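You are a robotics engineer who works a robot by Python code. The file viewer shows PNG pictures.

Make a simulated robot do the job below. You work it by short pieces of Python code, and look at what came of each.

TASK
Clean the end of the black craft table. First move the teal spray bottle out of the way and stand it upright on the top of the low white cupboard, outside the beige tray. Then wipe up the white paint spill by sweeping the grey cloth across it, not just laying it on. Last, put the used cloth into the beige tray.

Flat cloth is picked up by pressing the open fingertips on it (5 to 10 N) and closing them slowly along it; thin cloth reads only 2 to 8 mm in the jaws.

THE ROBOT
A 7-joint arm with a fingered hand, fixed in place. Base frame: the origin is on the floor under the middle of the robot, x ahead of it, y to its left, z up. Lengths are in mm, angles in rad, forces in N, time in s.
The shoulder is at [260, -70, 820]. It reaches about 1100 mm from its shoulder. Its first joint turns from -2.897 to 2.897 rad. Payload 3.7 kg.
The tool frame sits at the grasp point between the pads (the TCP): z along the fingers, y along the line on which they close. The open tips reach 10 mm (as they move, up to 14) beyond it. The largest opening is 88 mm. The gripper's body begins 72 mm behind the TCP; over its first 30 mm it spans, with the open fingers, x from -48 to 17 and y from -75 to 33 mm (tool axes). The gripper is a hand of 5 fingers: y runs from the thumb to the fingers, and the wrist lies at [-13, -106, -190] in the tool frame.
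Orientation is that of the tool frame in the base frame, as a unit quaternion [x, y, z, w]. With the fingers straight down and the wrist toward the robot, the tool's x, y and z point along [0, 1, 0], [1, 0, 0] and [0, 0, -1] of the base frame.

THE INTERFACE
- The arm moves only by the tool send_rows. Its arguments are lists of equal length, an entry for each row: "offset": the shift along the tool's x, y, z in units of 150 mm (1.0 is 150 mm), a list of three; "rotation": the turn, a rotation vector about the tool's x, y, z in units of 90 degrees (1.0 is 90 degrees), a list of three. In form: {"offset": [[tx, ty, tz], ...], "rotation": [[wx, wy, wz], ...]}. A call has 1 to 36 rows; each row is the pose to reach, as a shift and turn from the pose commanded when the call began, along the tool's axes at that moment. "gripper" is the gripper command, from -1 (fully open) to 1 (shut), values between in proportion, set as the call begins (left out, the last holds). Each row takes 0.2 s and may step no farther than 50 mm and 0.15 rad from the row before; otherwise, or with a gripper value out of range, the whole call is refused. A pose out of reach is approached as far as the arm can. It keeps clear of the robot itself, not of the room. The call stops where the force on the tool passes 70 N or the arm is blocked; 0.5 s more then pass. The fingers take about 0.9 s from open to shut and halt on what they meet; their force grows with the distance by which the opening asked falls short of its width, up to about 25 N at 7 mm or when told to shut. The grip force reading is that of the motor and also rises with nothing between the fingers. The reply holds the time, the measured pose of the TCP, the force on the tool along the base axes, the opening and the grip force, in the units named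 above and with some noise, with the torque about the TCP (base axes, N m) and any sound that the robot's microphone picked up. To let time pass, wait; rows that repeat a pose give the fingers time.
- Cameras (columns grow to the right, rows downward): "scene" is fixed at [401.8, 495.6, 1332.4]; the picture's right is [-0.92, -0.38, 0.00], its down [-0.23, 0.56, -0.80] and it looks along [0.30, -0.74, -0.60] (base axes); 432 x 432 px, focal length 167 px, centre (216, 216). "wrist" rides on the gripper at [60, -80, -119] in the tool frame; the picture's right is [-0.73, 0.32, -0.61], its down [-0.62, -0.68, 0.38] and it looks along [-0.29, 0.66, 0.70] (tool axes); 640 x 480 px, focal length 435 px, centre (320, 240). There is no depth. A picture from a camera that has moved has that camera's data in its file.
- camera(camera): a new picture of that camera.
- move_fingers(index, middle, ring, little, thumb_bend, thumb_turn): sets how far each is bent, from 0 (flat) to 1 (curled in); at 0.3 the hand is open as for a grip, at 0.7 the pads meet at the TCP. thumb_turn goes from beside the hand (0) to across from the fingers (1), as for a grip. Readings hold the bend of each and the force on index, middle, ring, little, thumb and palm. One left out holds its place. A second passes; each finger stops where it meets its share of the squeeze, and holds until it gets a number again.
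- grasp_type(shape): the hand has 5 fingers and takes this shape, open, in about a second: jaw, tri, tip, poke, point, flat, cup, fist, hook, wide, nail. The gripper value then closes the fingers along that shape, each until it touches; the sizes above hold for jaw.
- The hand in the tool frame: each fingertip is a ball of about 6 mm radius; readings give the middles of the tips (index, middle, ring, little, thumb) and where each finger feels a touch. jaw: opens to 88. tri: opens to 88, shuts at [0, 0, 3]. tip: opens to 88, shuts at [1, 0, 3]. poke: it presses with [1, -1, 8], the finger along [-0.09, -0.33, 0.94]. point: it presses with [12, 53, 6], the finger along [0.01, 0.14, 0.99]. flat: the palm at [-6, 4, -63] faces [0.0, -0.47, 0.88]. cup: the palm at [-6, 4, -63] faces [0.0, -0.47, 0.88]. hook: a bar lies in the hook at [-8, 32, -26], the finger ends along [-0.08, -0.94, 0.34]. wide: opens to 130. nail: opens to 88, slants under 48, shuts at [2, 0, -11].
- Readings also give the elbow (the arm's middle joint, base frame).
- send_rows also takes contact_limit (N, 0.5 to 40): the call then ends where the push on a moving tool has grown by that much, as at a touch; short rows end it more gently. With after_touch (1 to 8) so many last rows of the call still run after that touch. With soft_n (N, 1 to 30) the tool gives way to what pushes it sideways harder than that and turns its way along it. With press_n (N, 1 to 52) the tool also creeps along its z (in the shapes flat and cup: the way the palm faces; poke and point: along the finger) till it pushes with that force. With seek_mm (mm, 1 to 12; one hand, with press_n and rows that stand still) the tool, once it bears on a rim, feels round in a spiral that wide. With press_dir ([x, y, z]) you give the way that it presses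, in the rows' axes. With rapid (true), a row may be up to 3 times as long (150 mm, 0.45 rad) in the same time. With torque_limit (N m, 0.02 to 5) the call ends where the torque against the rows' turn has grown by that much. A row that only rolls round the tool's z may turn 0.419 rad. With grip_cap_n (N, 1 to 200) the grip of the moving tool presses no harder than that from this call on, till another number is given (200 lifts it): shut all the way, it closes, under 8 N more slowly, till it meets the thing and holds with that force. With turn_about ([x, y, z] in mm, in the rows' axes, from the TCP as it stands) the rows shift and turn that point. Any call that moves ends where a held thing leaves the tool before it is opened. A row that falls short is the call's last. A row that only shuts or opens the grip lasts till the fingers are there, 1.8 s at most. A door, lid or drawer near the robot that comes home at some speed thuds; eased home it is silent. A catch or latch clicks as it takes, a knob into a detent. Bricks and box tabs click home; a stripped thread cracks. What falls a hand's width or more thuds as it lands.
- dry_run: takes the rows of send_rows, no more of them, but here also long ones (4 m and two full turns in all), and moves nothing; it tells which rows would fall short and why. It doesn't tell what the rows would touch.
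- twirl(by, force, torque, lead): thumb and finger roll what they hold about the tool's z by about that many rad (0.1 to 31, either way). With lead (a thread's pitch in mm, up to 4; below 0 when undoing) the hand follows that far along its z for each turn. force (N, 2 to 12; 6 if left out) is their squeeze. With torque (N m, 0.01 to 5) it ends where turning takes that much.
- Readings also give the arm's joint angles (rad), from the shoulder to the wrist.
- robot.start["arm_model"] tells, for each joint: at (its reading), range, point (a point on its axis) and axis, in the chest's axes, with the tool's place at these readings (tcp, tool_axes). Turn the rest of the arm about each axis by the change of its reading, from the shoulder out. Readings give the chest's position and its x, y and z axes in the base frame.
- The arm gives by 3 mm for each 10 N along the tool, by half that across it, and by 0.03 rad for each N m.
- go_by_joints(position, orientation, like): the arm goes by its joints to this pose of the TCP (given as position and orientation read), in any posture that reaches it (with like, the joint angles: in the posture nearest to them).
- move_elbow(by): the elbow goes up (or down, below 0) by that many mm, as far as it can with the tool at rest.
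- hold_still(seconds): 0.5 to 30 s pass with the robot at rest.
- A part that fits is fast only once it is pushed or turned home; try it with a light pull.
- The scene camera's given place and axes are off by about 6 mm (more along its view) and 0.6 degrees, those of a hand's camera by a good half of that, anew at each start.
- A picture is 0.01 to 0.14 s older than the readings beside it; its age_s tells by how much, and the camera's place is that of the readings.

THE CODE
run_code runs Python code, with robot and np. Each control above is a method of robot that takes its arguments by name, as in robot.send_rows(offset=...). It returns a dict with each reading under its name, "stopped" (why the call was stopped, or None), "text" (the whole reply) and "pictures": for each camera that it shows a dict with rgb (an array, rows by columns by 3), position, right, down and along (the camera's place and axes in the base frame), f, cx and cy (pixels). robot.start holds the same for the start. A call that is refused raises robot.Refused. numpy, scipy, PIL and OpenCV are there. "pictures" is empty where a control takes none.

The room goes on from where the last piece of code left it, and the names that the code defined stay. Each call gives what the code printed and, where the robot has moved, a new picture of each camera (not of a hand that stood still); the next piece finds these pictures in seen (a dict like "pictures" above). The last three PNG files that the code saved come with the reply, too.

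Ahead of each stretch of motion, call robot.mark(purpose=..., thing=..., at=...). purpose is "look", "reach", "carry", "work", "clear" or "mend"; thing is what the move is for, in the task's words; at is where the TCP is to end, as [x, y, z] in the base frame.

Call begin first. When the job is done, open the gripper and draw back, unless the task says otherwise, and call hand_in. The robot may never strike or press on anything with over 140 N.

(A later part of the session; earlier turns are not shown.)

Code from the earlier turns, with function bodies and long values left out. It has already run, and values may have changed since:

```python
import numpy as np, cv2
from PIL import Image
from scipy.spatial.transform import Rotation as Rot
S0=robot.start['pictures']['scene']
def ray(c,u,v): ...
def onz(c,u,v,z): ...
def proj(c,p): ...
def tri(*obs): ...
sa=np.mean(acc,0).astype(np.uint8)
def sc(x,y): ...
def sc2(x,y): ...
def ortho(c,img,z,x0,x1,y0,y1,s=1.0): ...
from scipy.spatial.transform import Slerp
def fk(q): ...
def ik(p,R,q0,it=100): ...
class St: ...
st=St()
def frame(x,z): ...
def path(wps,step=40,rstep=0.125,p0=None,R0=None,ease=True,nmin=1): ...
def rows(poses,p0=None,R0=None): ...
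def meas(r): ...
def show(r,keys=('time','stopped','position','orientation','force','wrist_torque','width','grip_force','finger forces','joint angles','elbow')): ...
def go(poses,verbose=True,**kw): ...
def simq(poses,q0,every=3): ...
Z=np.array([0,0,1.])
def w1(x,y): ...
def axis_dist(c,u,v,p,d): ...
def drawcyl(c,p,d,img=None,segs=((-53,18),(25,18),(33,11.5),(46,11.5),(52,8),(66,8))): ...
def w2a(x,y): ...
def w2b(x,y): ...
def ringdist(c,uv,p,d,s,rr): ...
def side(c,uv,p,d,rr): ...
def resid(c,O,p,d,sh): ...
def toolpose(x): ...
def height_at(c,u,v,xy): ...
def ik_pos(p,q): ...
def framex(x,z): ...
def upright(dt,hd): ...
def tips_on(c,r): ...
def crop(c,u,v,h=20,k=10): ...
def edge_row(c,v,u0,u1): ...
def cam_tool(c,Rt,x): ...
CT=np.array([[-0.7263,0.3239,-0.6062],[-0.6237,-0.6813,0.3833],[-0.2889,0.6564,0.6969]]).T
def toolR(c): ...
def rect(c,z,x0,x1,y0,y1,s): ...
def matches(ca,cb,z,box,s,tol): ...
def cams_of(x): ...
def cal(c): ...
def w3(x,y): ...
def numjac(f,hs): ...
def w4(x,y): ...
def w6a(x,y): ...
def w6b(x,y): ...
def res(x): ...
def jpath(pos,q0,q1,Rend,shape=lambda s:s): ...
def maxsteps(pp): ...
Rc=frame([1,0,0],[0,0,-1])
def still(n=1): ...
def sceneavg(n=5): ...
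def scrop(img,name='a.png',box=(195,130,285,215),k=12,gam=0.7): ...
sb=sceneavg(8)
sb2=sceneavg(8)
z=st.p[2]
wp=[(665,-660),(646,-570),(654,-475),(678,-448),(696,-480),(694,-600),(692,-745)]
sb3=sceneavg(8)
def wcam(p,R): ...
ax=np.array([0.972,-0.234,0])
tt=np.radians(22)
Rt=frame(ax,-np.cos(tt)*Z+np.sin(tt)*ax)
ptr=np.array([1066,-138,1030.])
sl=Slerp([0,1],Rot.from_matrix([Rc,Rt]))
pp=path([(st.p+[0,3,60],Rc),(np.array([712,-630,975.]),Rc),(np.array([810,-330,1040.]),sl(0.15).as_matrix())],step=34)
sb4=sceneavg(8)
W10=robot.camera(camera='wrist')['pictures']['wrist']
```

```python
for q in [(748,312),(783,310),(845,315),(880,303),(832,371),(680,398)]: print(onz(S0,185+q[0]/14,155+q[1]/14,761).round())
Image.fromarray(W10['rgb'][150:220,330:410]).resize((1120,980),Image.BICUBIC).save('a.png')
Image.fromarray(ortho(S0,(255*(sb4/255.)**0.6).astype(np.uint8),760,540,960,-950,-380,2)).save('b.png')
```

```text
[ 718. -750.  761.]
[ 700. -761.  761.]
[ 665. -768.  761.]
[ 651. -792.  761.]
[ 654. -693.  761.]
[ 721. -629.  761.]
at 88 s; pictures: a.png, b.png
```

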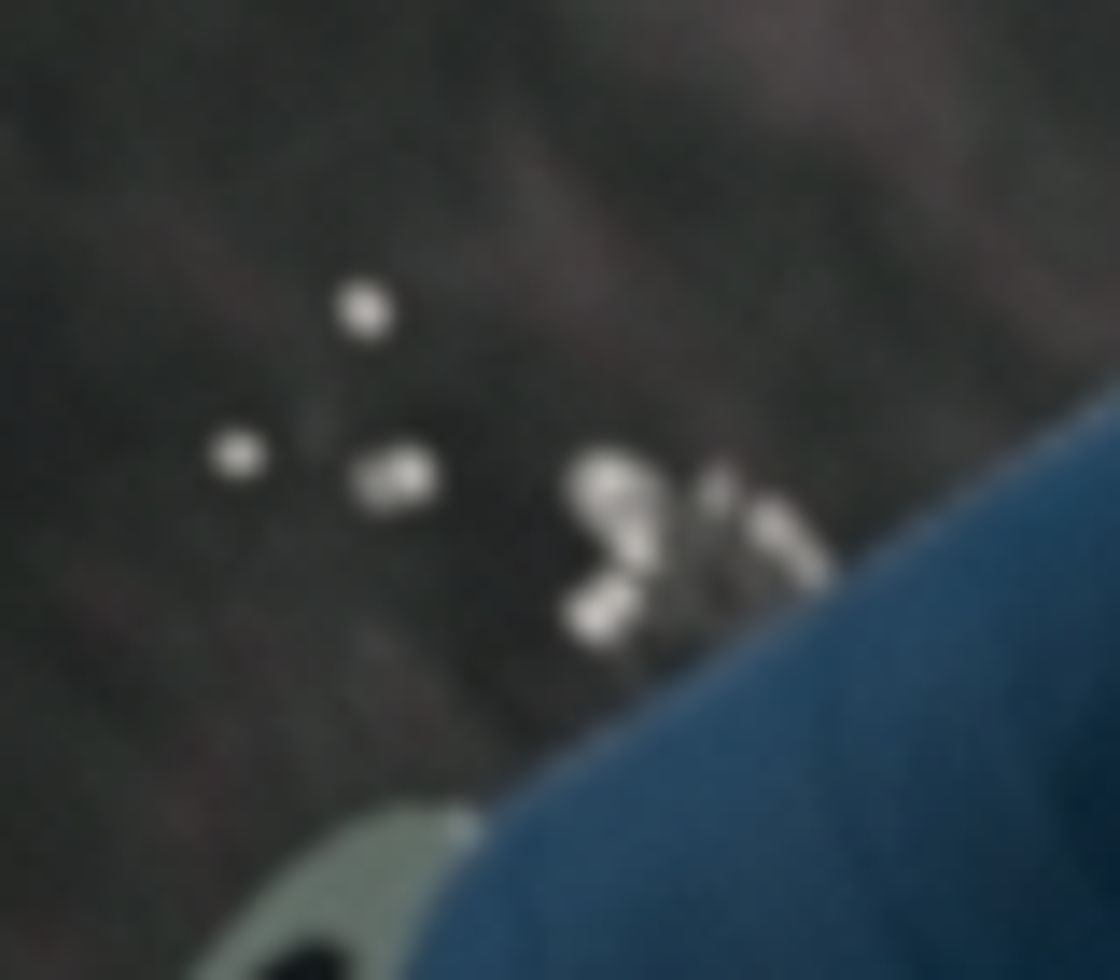

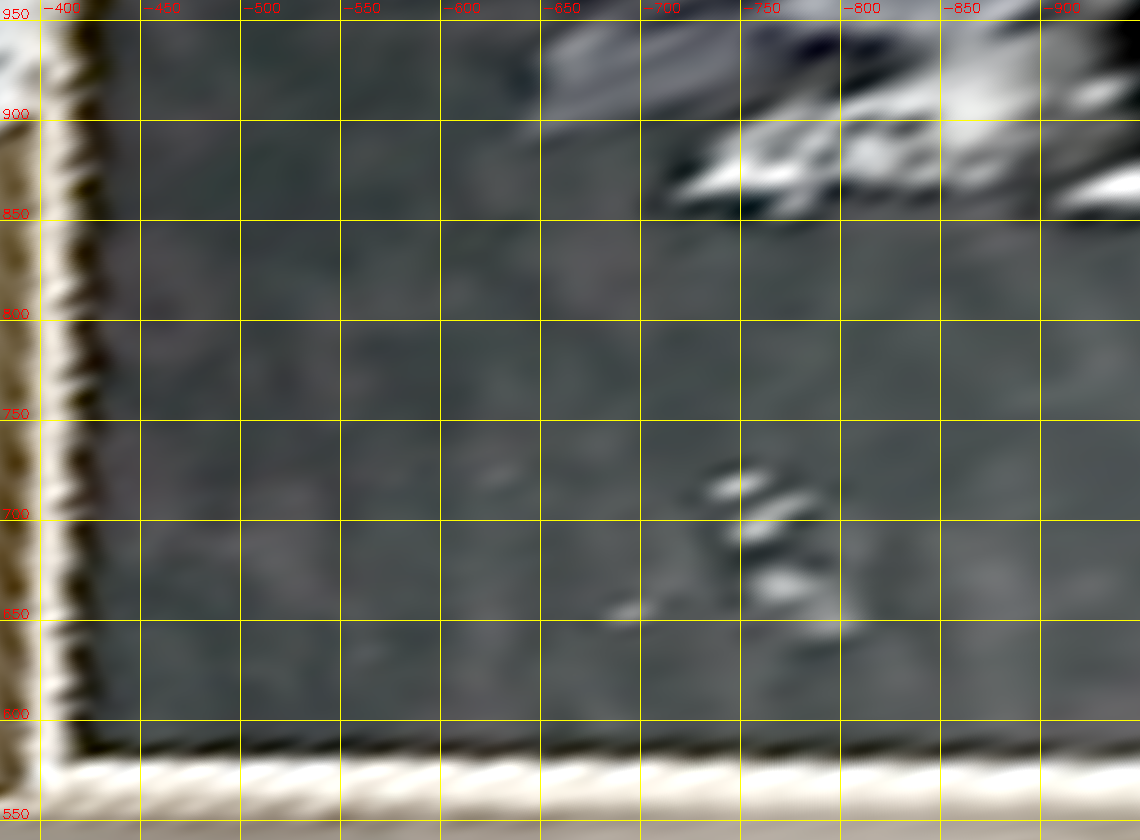

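```python
robot.mark(purpose='work',thing='white paint spill',at=[675,-630,778])
ps=np.array([682,-795,788.])
r=go(path([(np.array([700,-690,975.]),Rc),(np.array([682,-795,890.]),Rc),(ps,Rc)],step=36),verbose=False); show(r)
if not r['stopped']:
    r=go([(ps-[0,0,d],Rc) for d in np.arange(3,19,3)],contact_limit=3,verbose=False); show(r)
    z=st.p[2]
    wp=[(660,-800),(655,-765),(690,-742),(714,-768),(692,-806),(662,-790),(660,-700),(675,-630)]
    pp=path([(np.array([x_,y_,z]),Rc) for x_,y_ in wp],step=11.5); print(len(pp))
    r=go(pp,press_n=6)
```

```text
{'time': 92.6, 'stopped': None, 'position': [683.5, -797.4, 785.9], 'orientation': [1.0, 0.001, -0.002, 0.003], 'force': [0.2, -0.3, 2.4], 'wrist_torque': [-0.02, 0.02, -0.04], 'width': 4.3, 'grip_force': 24.6, 'finger forces': [0.0, 0.0, 0.1, 0.0, 0.0, 0.1], 'joint angles': [0.819, 0.785, -0.297, 1.272, -0.267, 0.567, 0.784], 'elbow': [495.3, -340.1, 1122.2]}
{'time': 93.8, 'stopped': "stopped in row 3: the force on the tool changed by as much as was asked; the commanded pose now lies on the row's line, as far along as the tool got", 'position': [683.2, -796.1, 783.2], 'orientation': [1.0, 0.001, -0.002, 0.003], 'force': [-0.2, -0.1, 3.1], 'wrist_torque': [0.0, 0.03, 0.0], 'width': 4.3, 'grip_force': 24.9, 'finger forces': [0.1, 0.1, 0.0, 0.0, 0.1, 0.0], 'joint angles': [0.817, 0.787, -0.298, 1.274, -0.265, 0.564, 0.784], 'elbow': [497.7, -339.1, 1122.7]}
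35
time: 101.3
position: [672.7, -632.8, 778.8]
orientation: [1.0, 0.0, 0.001, 0.0]
force: [-1.9, -2.6, 7.7]
wrist_torque: [-0.04, 0.03, -0.02]
width: 4.3
grip_force: 24.8
shape: jaw
bend: [0.66, 0.65, 0.71, 0.71, 0.67, 1.0]
finger forces: [0.0, 0.0, 0.0, 0.1, 0.0, 0.0]
fingertips: [[5.5, 10.5, 4.2], [-7.7, 10.1, 4.6], [-23.3, 2.7, 1.0], [-36.0, 3.0, -9.6], [2.2, -7.5, 1.1]]
joint angles: [0.445, 0.569, -0.552, 1.77, -0.33, 0.384, 0.997]
elbow: [504.6, -212.2, 1193.1]
joints allow a turn about the tool's z of: [2.618, -4.014]
chest position: [260.9, -0.6, 819.3]
chest axes: [[1.0, -0.0001, -0.001], [0.0001, 1.0, 0.001], [0.001, -0.001, 1.0]]
at 101 s; pictures: scene, wrist
```

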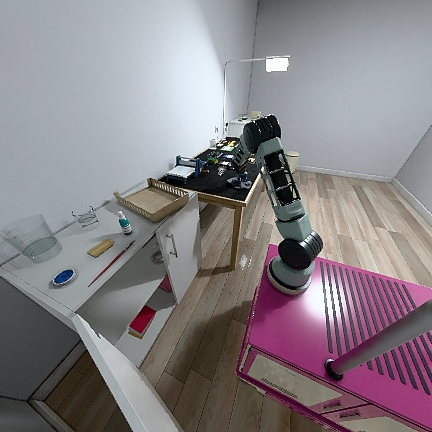

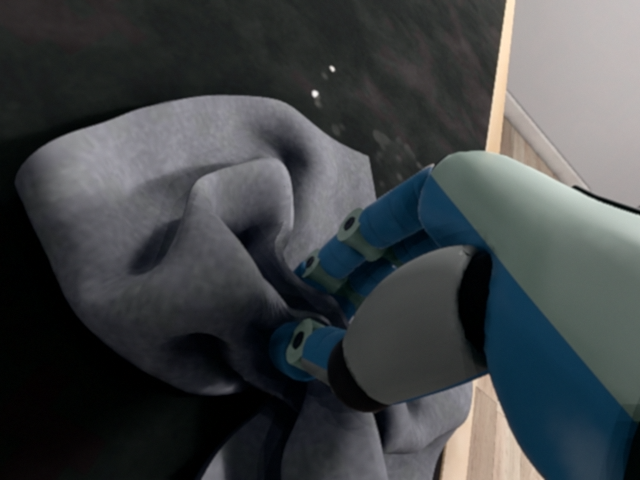

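```python
W11=seen['wrist']; C11=cal(W11)
for q in [(315,93),(332,68),(380,140),(392,175)]: print(onz(C11,*q,761).round())
Image.fromarray((255*(W11['rgb'][40:220,270:450]/255.)**0.7).astype(np.uint8)).resize((1080,1080),Image.BICUBIC).save('a.png')
sb5=sceneavg(8); scrop(sb5,'b.png',box=(185,155,275,210),k=14,gam=0.6)
```

```text
[ 718. -765.  761.]
[ 719. -797.  761.]
[ 671. -778.  761.]
[ 655. -761.  761.]
at 101 s; pictures: a.png, b.png
```

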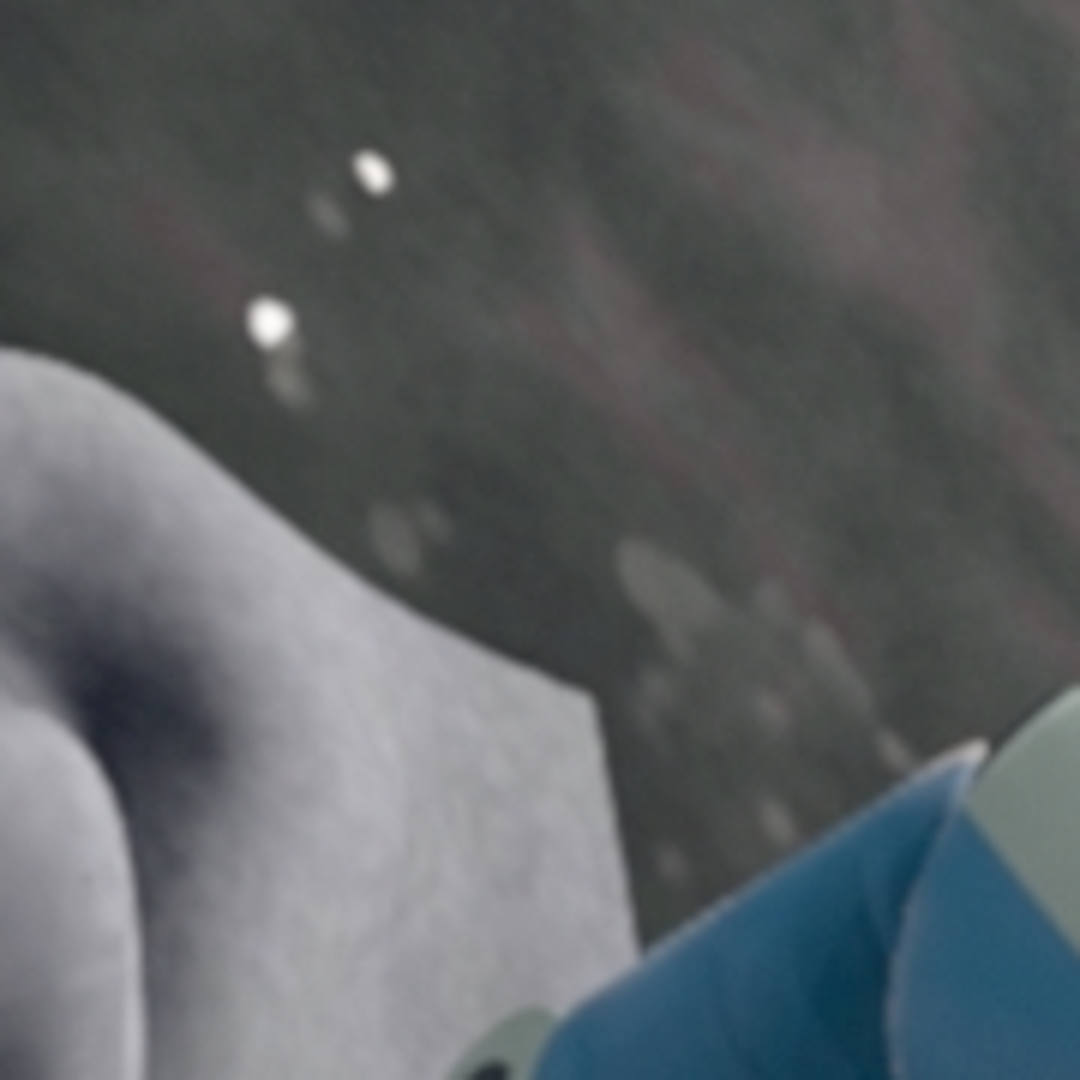

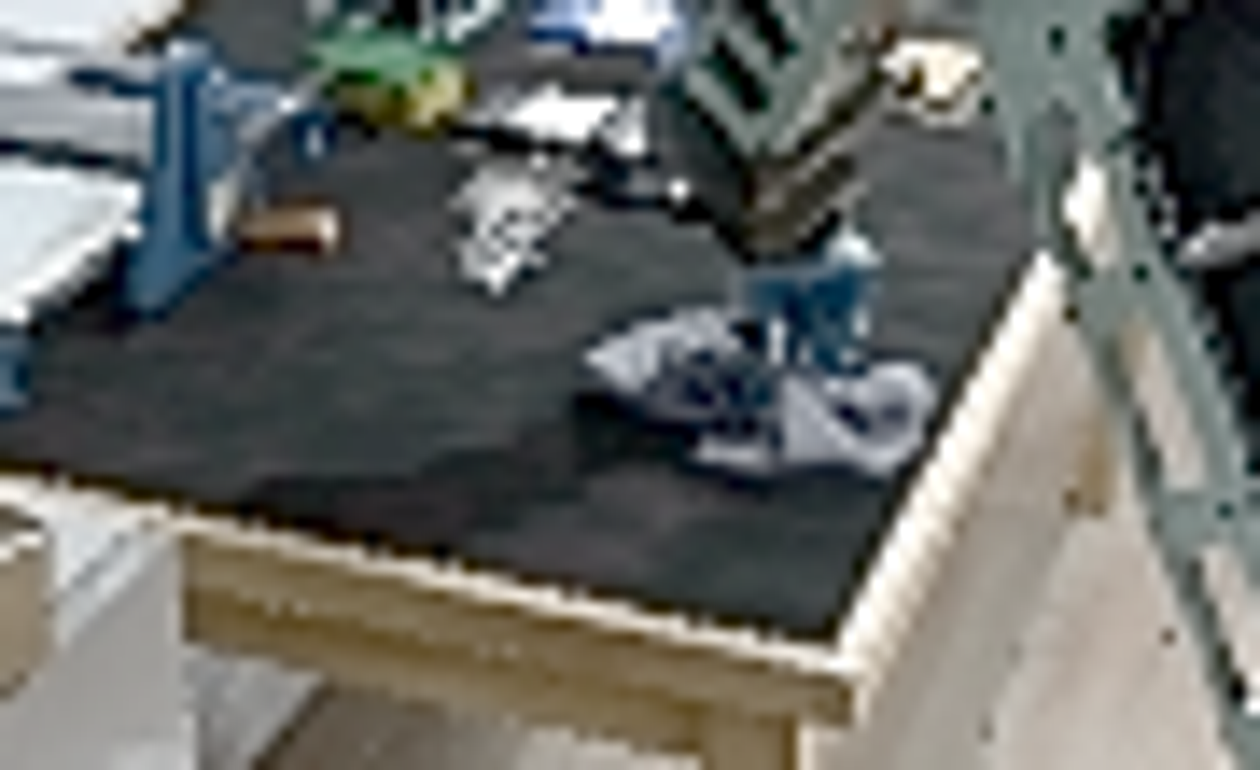

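```python
robot.mark(purpose='work',thing='white paint spill',at=[672,-690,778])
z=st.p[2]
wp=[(712,-700),(722,-765),(721,-830),(695,-850),(672,-810),(672,-690)]
pp=path([(np.array([x_,y_,z]),Rc) for x_,y_ in wp],step=13.5); print(len(pp))
r=go(pp,press_n=7)
```

```text
32
time: 108.2
position: [672.7, -690.0, 778.8]
orientation: [1.0, 0.0, 0.002, 0.001]
force: [0.0, -3.2, 6.6]
wrist_torque: [-0.05, 0.02, 0.03]
width: 4.2
grip_force: 25.5
shape: jaw
bend: [0.66, 0.65, 0.71, 0.71, 0.67, 1.0]
finger forces: [0.0, 0.0, 0.1, 0.0, 0.0, 0.0]
fingertips: [[5.5, 10.5, 4.2], [-7.7, 10.1, 4.6], [-23.3, 2.7, 1.0], [-36.0, 3.0, -9.6], [2.2, -7.5, 1.1]]
joint angles: [0.569, 0.639, -0.496, 1.628, -0.236, 0.414, 0.86]
elbow: [508.8, -251.0, 1172.1]
joints allow a turn about the tool's z of: [2.269, -3.316]
chest position: [260.9, -0.8, 819.3]
chest axes: [[1.0, 0.0, -0.001], [0.0, 1.0, 0.0011], [0.001, -0.0011, 1.0]]
at 108 s; pictures: scene, wrist
```

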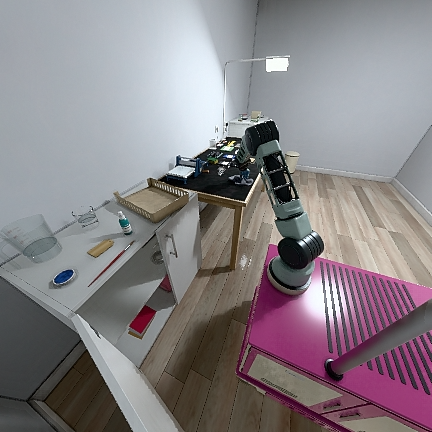

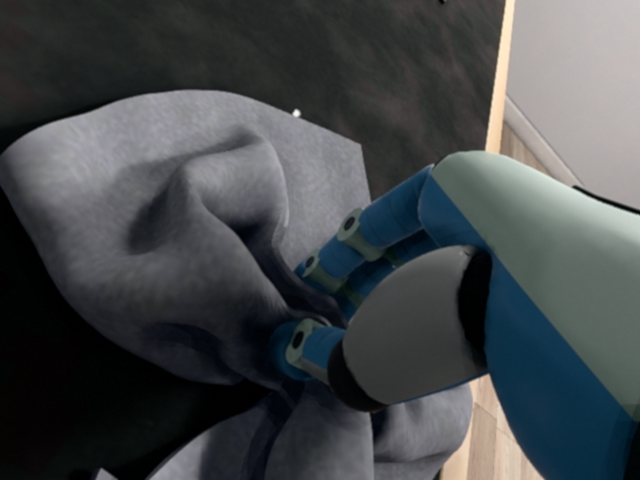

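```python
print(onz(cal(seen['wrist']),296,113,761).round())
robot.mark(purpose='carry',thing='grey cloth',at=[1066,-138,845])
pp=path([(st.p+[0,3,60],Rc),(np.array([685,-590,970.]),Rc),(np.array([775,-290,1040.]),Rc)],step=34)
print(len(pp),maxsteps(pp)); r=go(pp)
sb6=sceneavg(8); scrop(sb6,box=(185,155,275,210),k=14,gam=0.6)
W12=robot.camera(camera='wrist')['pictures']['wrist']
Image.fromarray(ortho(cal(W12),(255*(W12['rgb']/255.)**0.6).astype(np.uint8),760,540,960,-950,-380,2)).save('b.png')
```

```text
[ 718. -799.  761.]
18 (np.float64(32.539101232985), 0.002414469946722061)
time: 112.3
position: [776.9, -287.5, 1038.4]
orientation: [1.0, 0.001, -0.004, -0.001]
force: [0.0, -0.5, -0.3]
wrist_torque: [0.0, 0.01, 0.0]
width: 4.1
grip_force: 24.4
shape: jaw
bend: [0.66, 0.66, 0.71, 0.71, 0.67, 1.0]
finger forces: [0.1, 0.1, 0.0, 0.0, 0.0, 0.0]
fingertips: [[5.5, 10.5, 4.2], [-7.7, 10.1, 4.6], [-23.3, 2.7, 1.0], [-36.0, 3.0, -9.6], [2.2, -7.5, 1.1]]
joint angles: [-0.162, 0.145, -0.431, 1.651, -0.595, 1.239, 1.47]
elbow: [366.1, -69.0, 1276.8]
joints allow a turn about the tool's z of: [1.396, -3.491]
chest position: [260.4, -0.6, 819.6]
chest axes: [[1.0, -0.0001, -0.0011], [0.0001, 1.0, 0.0005], [0.0011, -0.0005, 1.0]]
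at 113 s; pictures: scene, wrist, a.png, b.png
```

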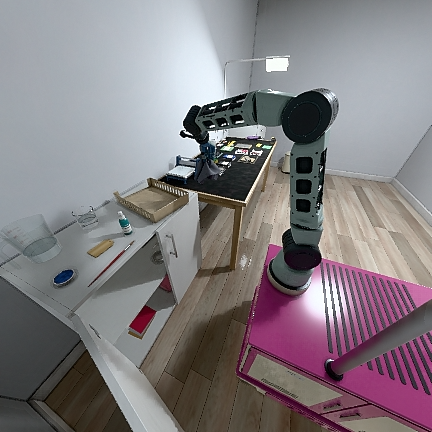

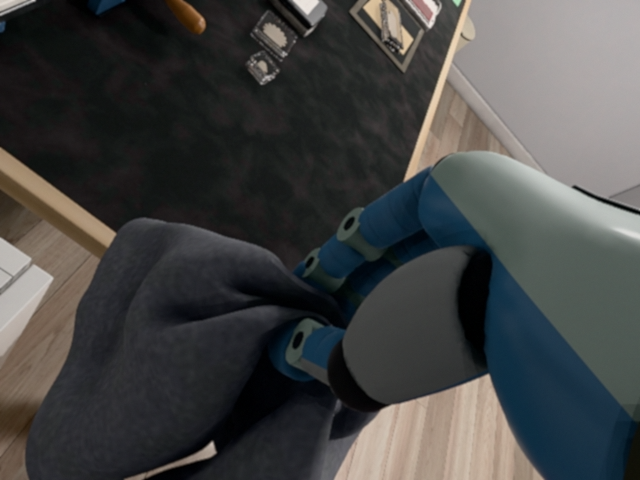

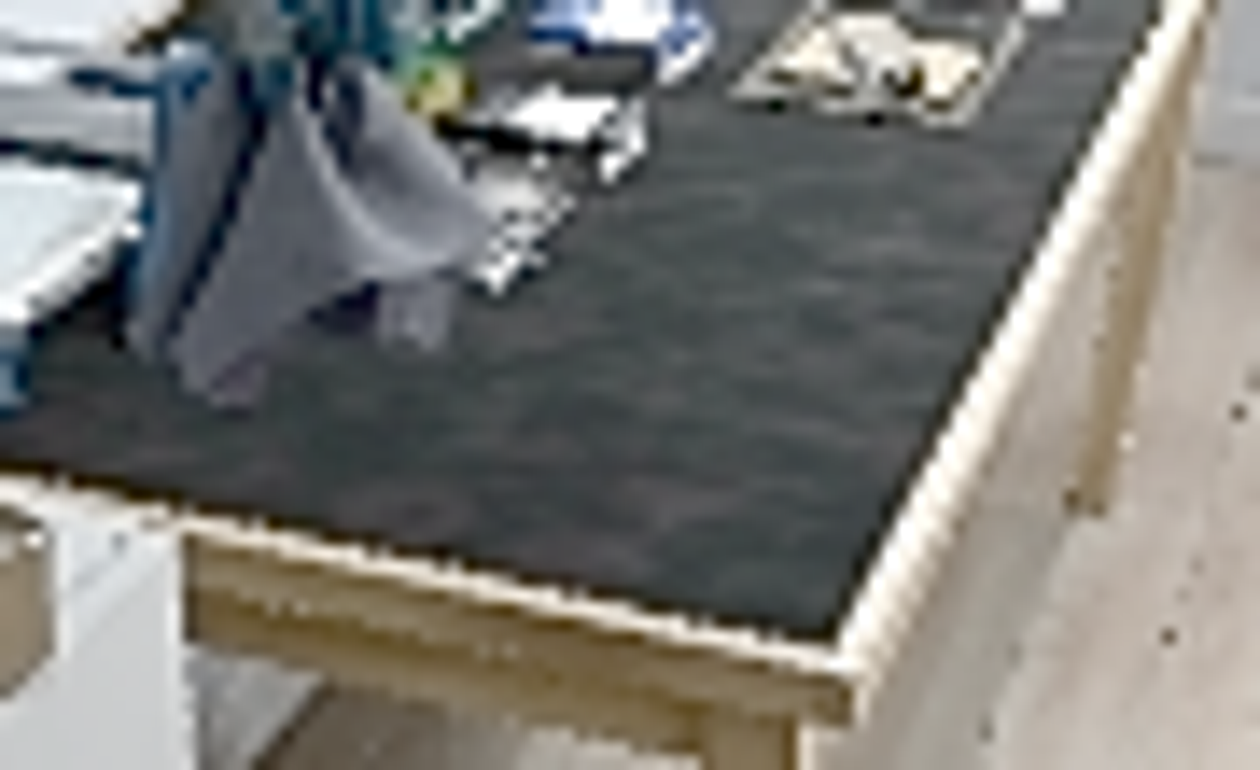

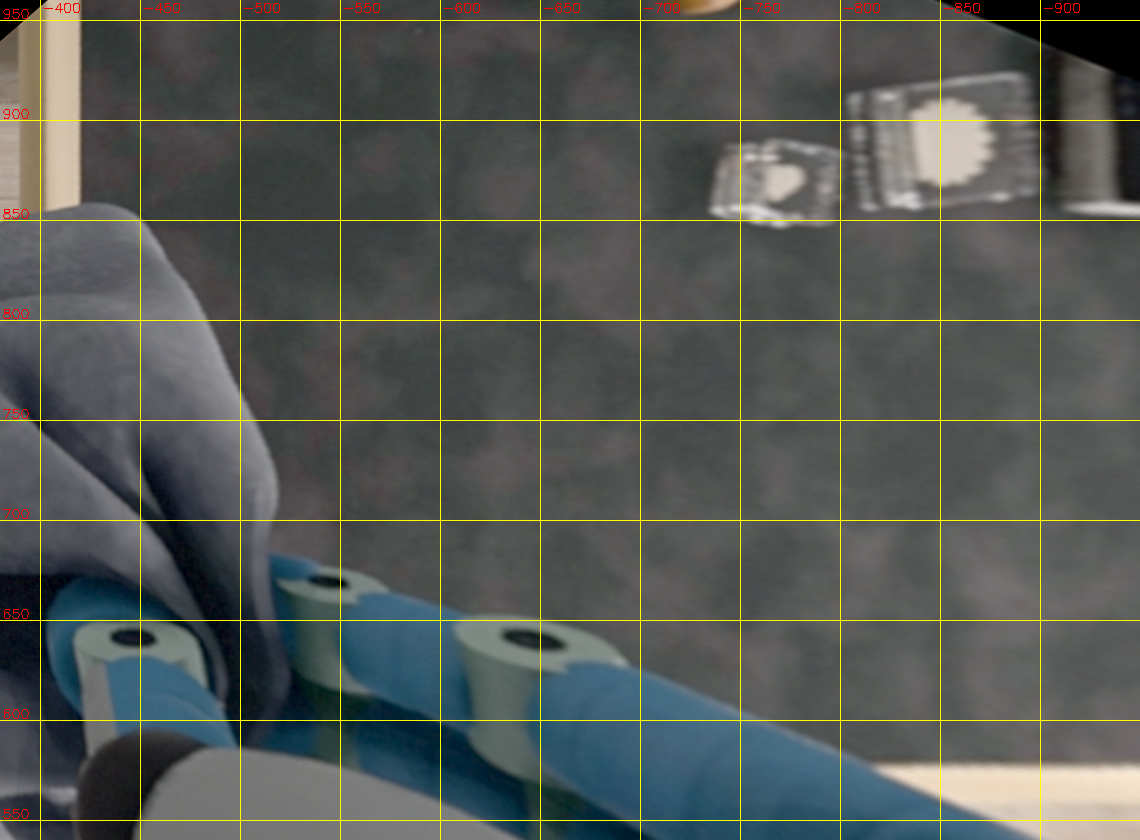

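```python
robot.mark(purpose='carry',thing='grey cloth',at=[1058,-136,845])
tt=np.radians(16); Rt=frame(ax,-np.cos(tt)*Z+np.sin(tt)*ax); sl=Slerp([0,1],Rot.from_matrix([Rc,Rt]))
ptr=np.array([1058,-136,985.])
pp=path([(np.array([900,-200,1050.]),sl(0.5).as_matrix()),(np.array([1030,-143,1038.]),Rt),(ptr,Rt)],step=28)
d_=robot.dry_run(**rows(pp))['text']; print(len(pp),d_)
if d_.startswith('every row'):
    r=go(pp); scrop(sceneavg(4),box=(95,130,215,240),k=10,gam=0.8)
```

```text
14 every row is in reach
fingertips at the last pose, as now bent (base frame): [[1063.0, -145.0, 980.0], [1050.0, -141.0, 976.0], [1037.0, -131.0, 975.0], [1022.0, -128.0, 982.0], [1063.0, -127.0, 982.0]]
time: 116.4
position: [1058.5, -132.1, 981.3]
orientation: [0.984, -0.117, 0.136, 0.014]
force: [-1.1, 0.0, -0.8]
wrist_torque: [-0.01, 0.06, 0.01]
width: 3.5
grip_force: 25.0
shape: jaw
bend: [0.66, 0.66, 0.71, 0.71, 0.67, 1.0]
finger forces: [0.0, 0.0, 0.0, 0.1, 0.0, 0.0]
fingertips: [[4.7, 8.9, 3.8], [-7.3, 10.3, 3.8], [-24.0, 3.0, 1.1], [-36.0, 3.0, -9.6], [0.5, -7.4, 0.8]]
joint angles: [-0.218, 0.766, -0.351, 0.85, -0.443, 1.461, 1.901]
elbow: [606.5, -8.6, 1130.2]
joints allow a turn about the tool's z of: [0.349, -3.665]
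chest position: [260.7, -0.3, 819.5]
chest axes: [[1.0, 0.0, -0.0014], [0.0, 1.0, 0.0002], [0.0014, -0.0002, 1.0]]
at 117 s; pictures: scene, wrist, a.png
```

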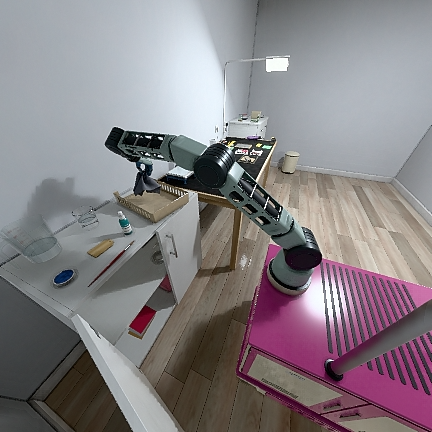

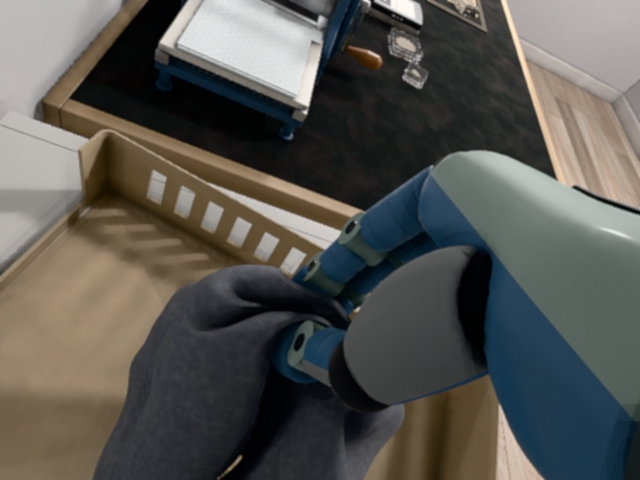

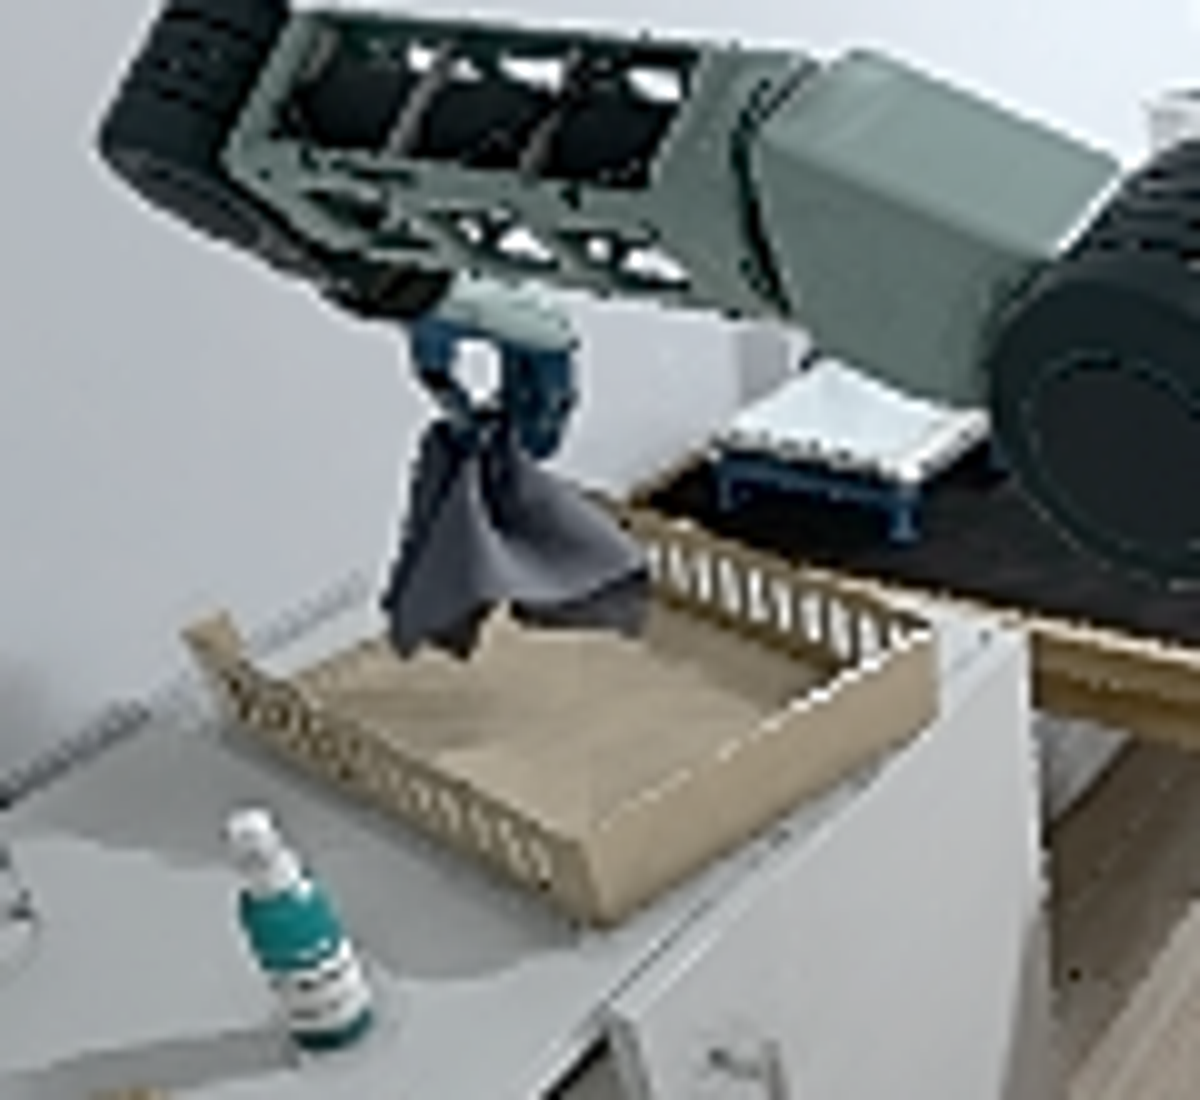

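```python
pd=np.array([1058,-136,848.])
r=go(path([(pd,Rt)],step=20),verbose=False); show(r)
if not r['stopped']:
    robot.mark(purpose='clear',thing='grey cloth',at=[1030,-134,975])
    r=go([(pd,Rt)],gripper=-1,verbose=False); show(r)
    r=go(path([(pd+[-8,2,60],Rt),(np.array([1030,-134,975.]),Rt)],step=24))
    scrop(sceneavg(4),box=(95,130,215,240),k=10,gam=0.8)
```

```text
{'time': 120.0, 'stopped': None, 'position': [1056.9, -133.9, 844.7], 'orientation': [0.984, -0.117, 0.136, 0.014], 'force': [0.0, -0.4, 0.1], 'wrist_torque': [0.0, 0.02, 0.06], 'width': 3.5, 'grip_force': 24.9, 'finger forces': [0.1, 0.1, 0.0, 0.1, 0.0, 0.1], 'joint angles': [-0.264, 0.801, -0.374, 1.133, -0.452, 1.199, 2.063], 'elbow': [614.2, 6.6, 1116.1]}
{'time': 121.0, 'stopped': None, 'position': [1056.8, -134.0, 844.8], 'orientation': [0.984, -0.118, 0.136, 0.013], 'force': [-0.9, 0.6, -0.1], 'wrist_torque': [0.0, 0.0, -0.01], 'width': 80.5, 'grip_force': 0.0, 'finger forces': [0.0, 0.0, 0.0, 0.0, 0.0, 0.1], 'joint angles': [-0.264, 0.801, -0.374, 1.131, -0.45, 1.199, 2.065], 'elbow': [614.2, 6.6, 1116.1]}
time: 122.8
position: [1030.5, -131.5, 974.4]
orientation: [0.984, -0.117, 0.137, 0.013]
force: [-0.5, -0.4, -0.3]
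wrist_torque: [-0.01, 0.0, 0.0]
width: 80.5
grip_force: 0.0
shape: jaw
bend: [0.32, 0.3, 0.3, 0.3, 0.34, 0.97]
finger forces: [0.0, 0.0, 0.0, 0.0, 0.0, 0.1]
fingertips: [[4.5, 49.6, 2.1], [-10.4, 50.0, 2.9], [-22.3, 51.1, 0.1], [-36.8, 48.5, -16.3], [-0.5, -49.6, 0.9]]
joint angles: [-0.26, 0.677, -0.367, 1.037, -0.464, 1.381, 1.951]
elbow: [578.6, -4.4, 1159.4]
joints allow a turn about the tool's z of: [0.698, -4.014]
chest position: [260.6, -0.3, 819.5]
chest axes: [[1.0, 0.0, -0.0013], [0.0, 1.0, 0.0002], [0.0013, -0.0002, 1.0]]
at 123 s; pictures: scene, wrist, a.png
```

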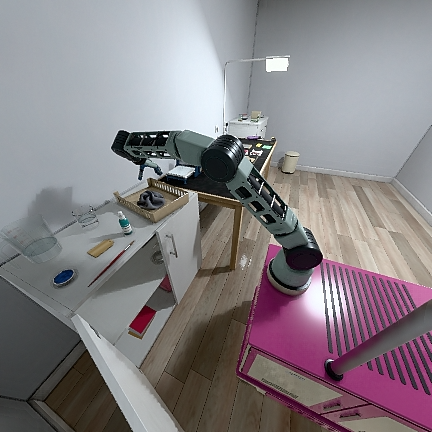

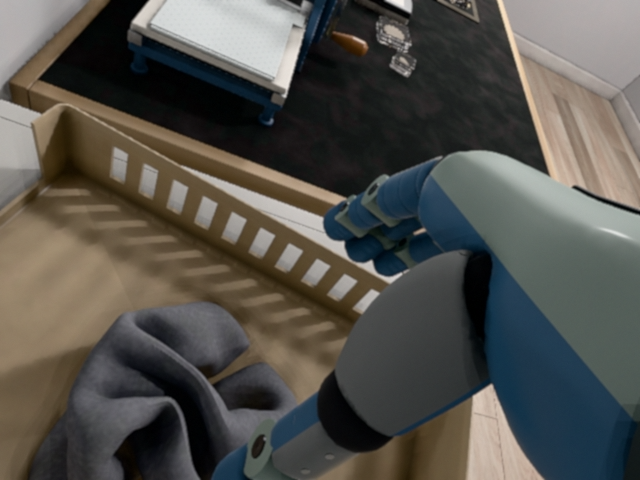

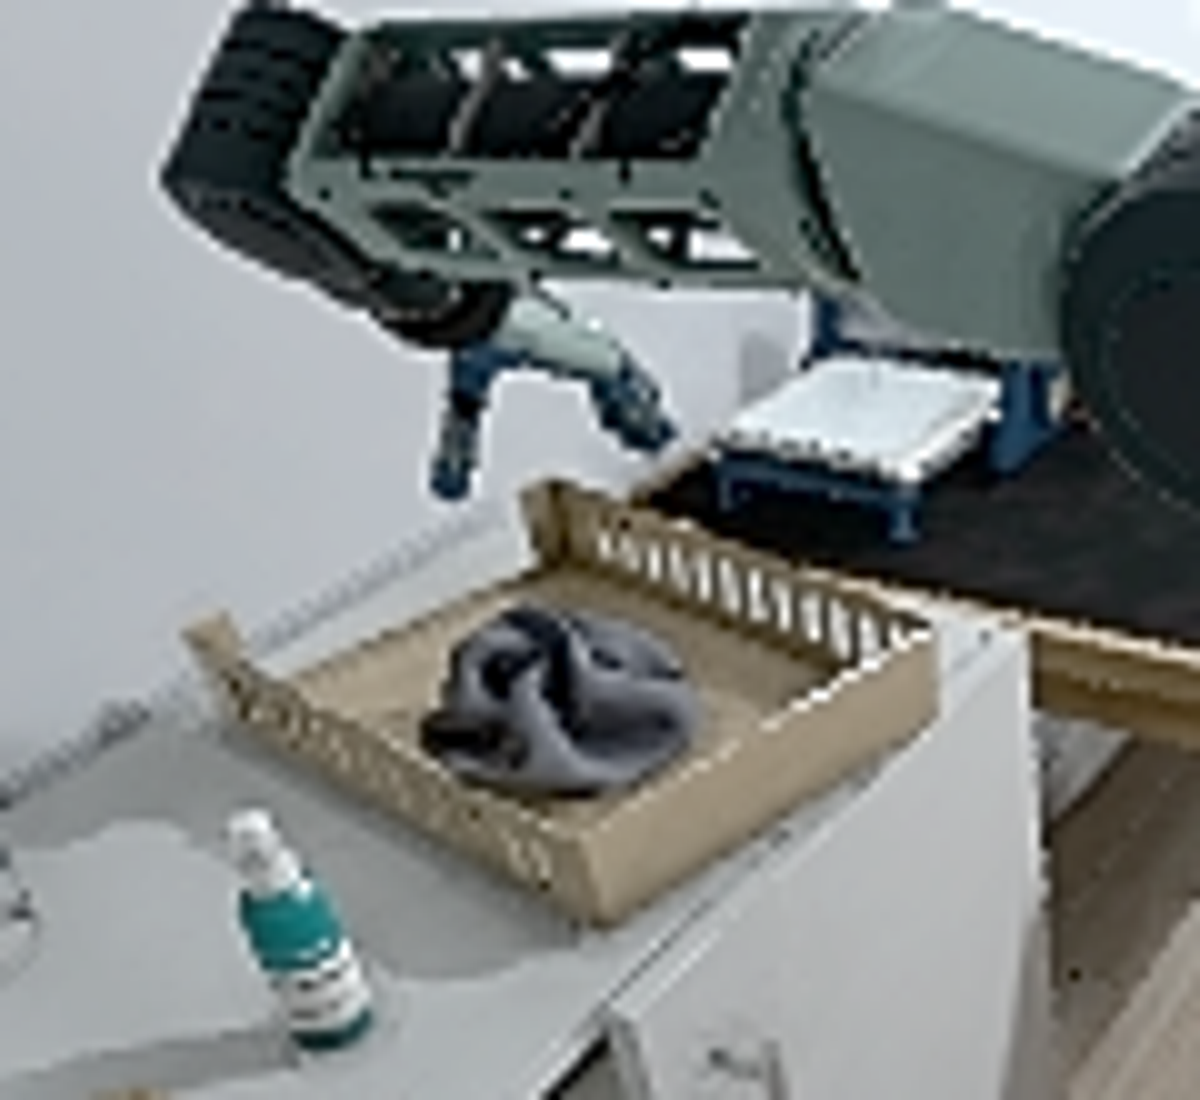

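```python
se=sceneavg(6)
A=np.hstack([sa[130:320,0:290],sb6[130:320,0:290]]); B=np.hstack([se[130:320,0:290],np.clip(np.abs(se.astype(int)-sa)*3,0,255).astype(np.uint8)[130:320,0:290]])
Image.fromarray(np.vstack([A,B])).resize((1508,988),Image.BICUBIC).save('a.png')
```

```text
at 125 s; pictures: a.png
```

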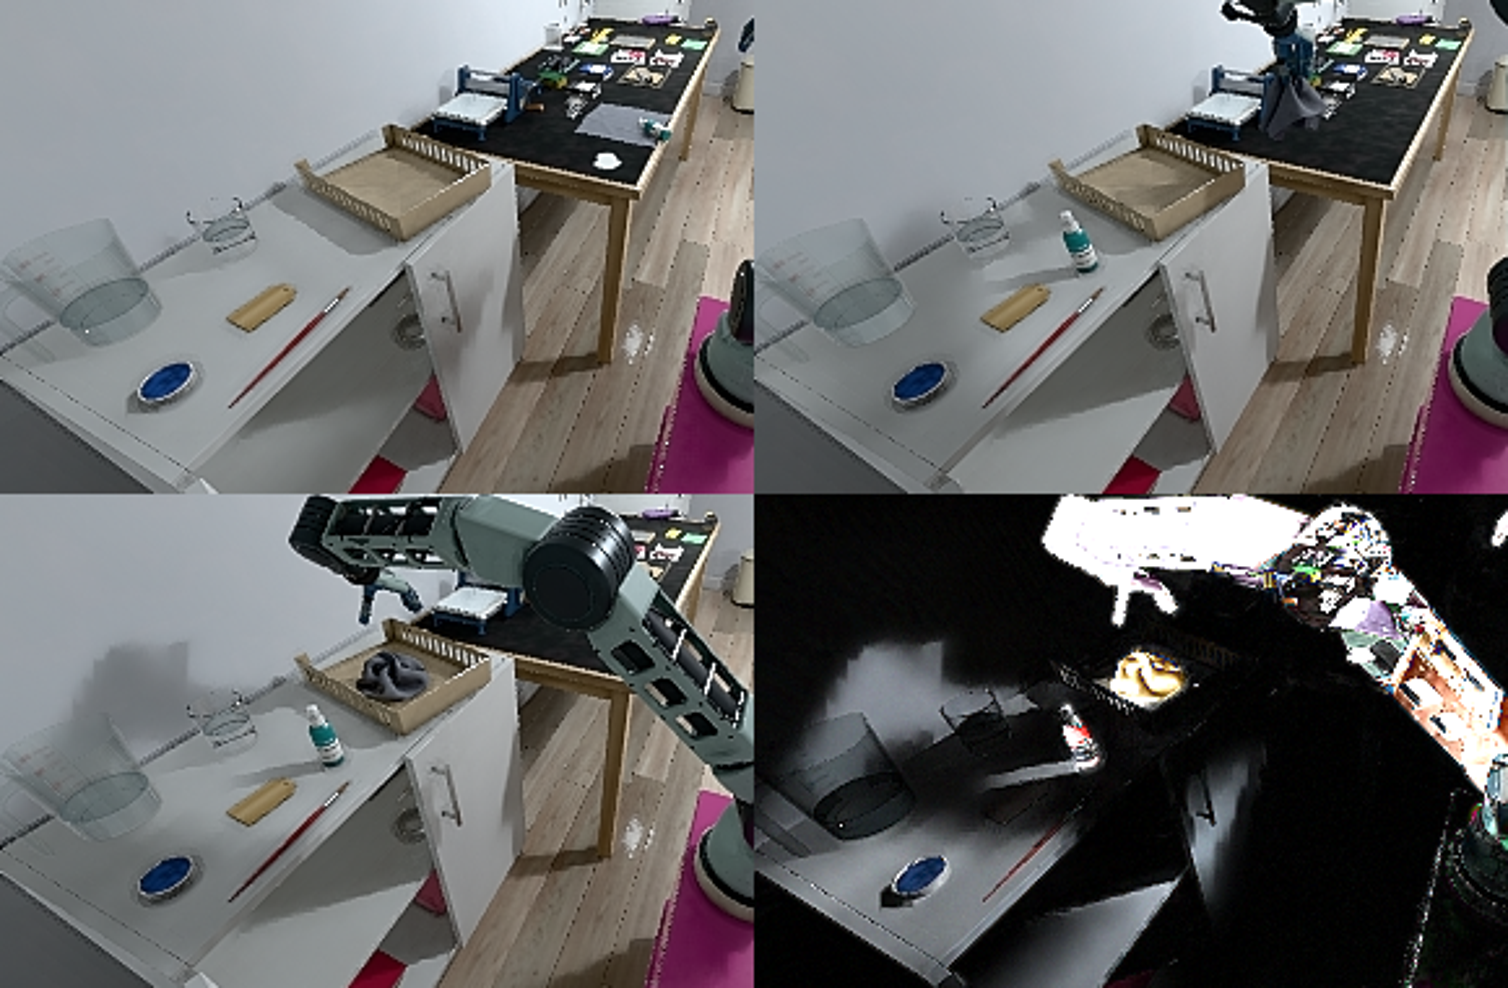

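Request:
hand_in()

```text
Handed in.
```

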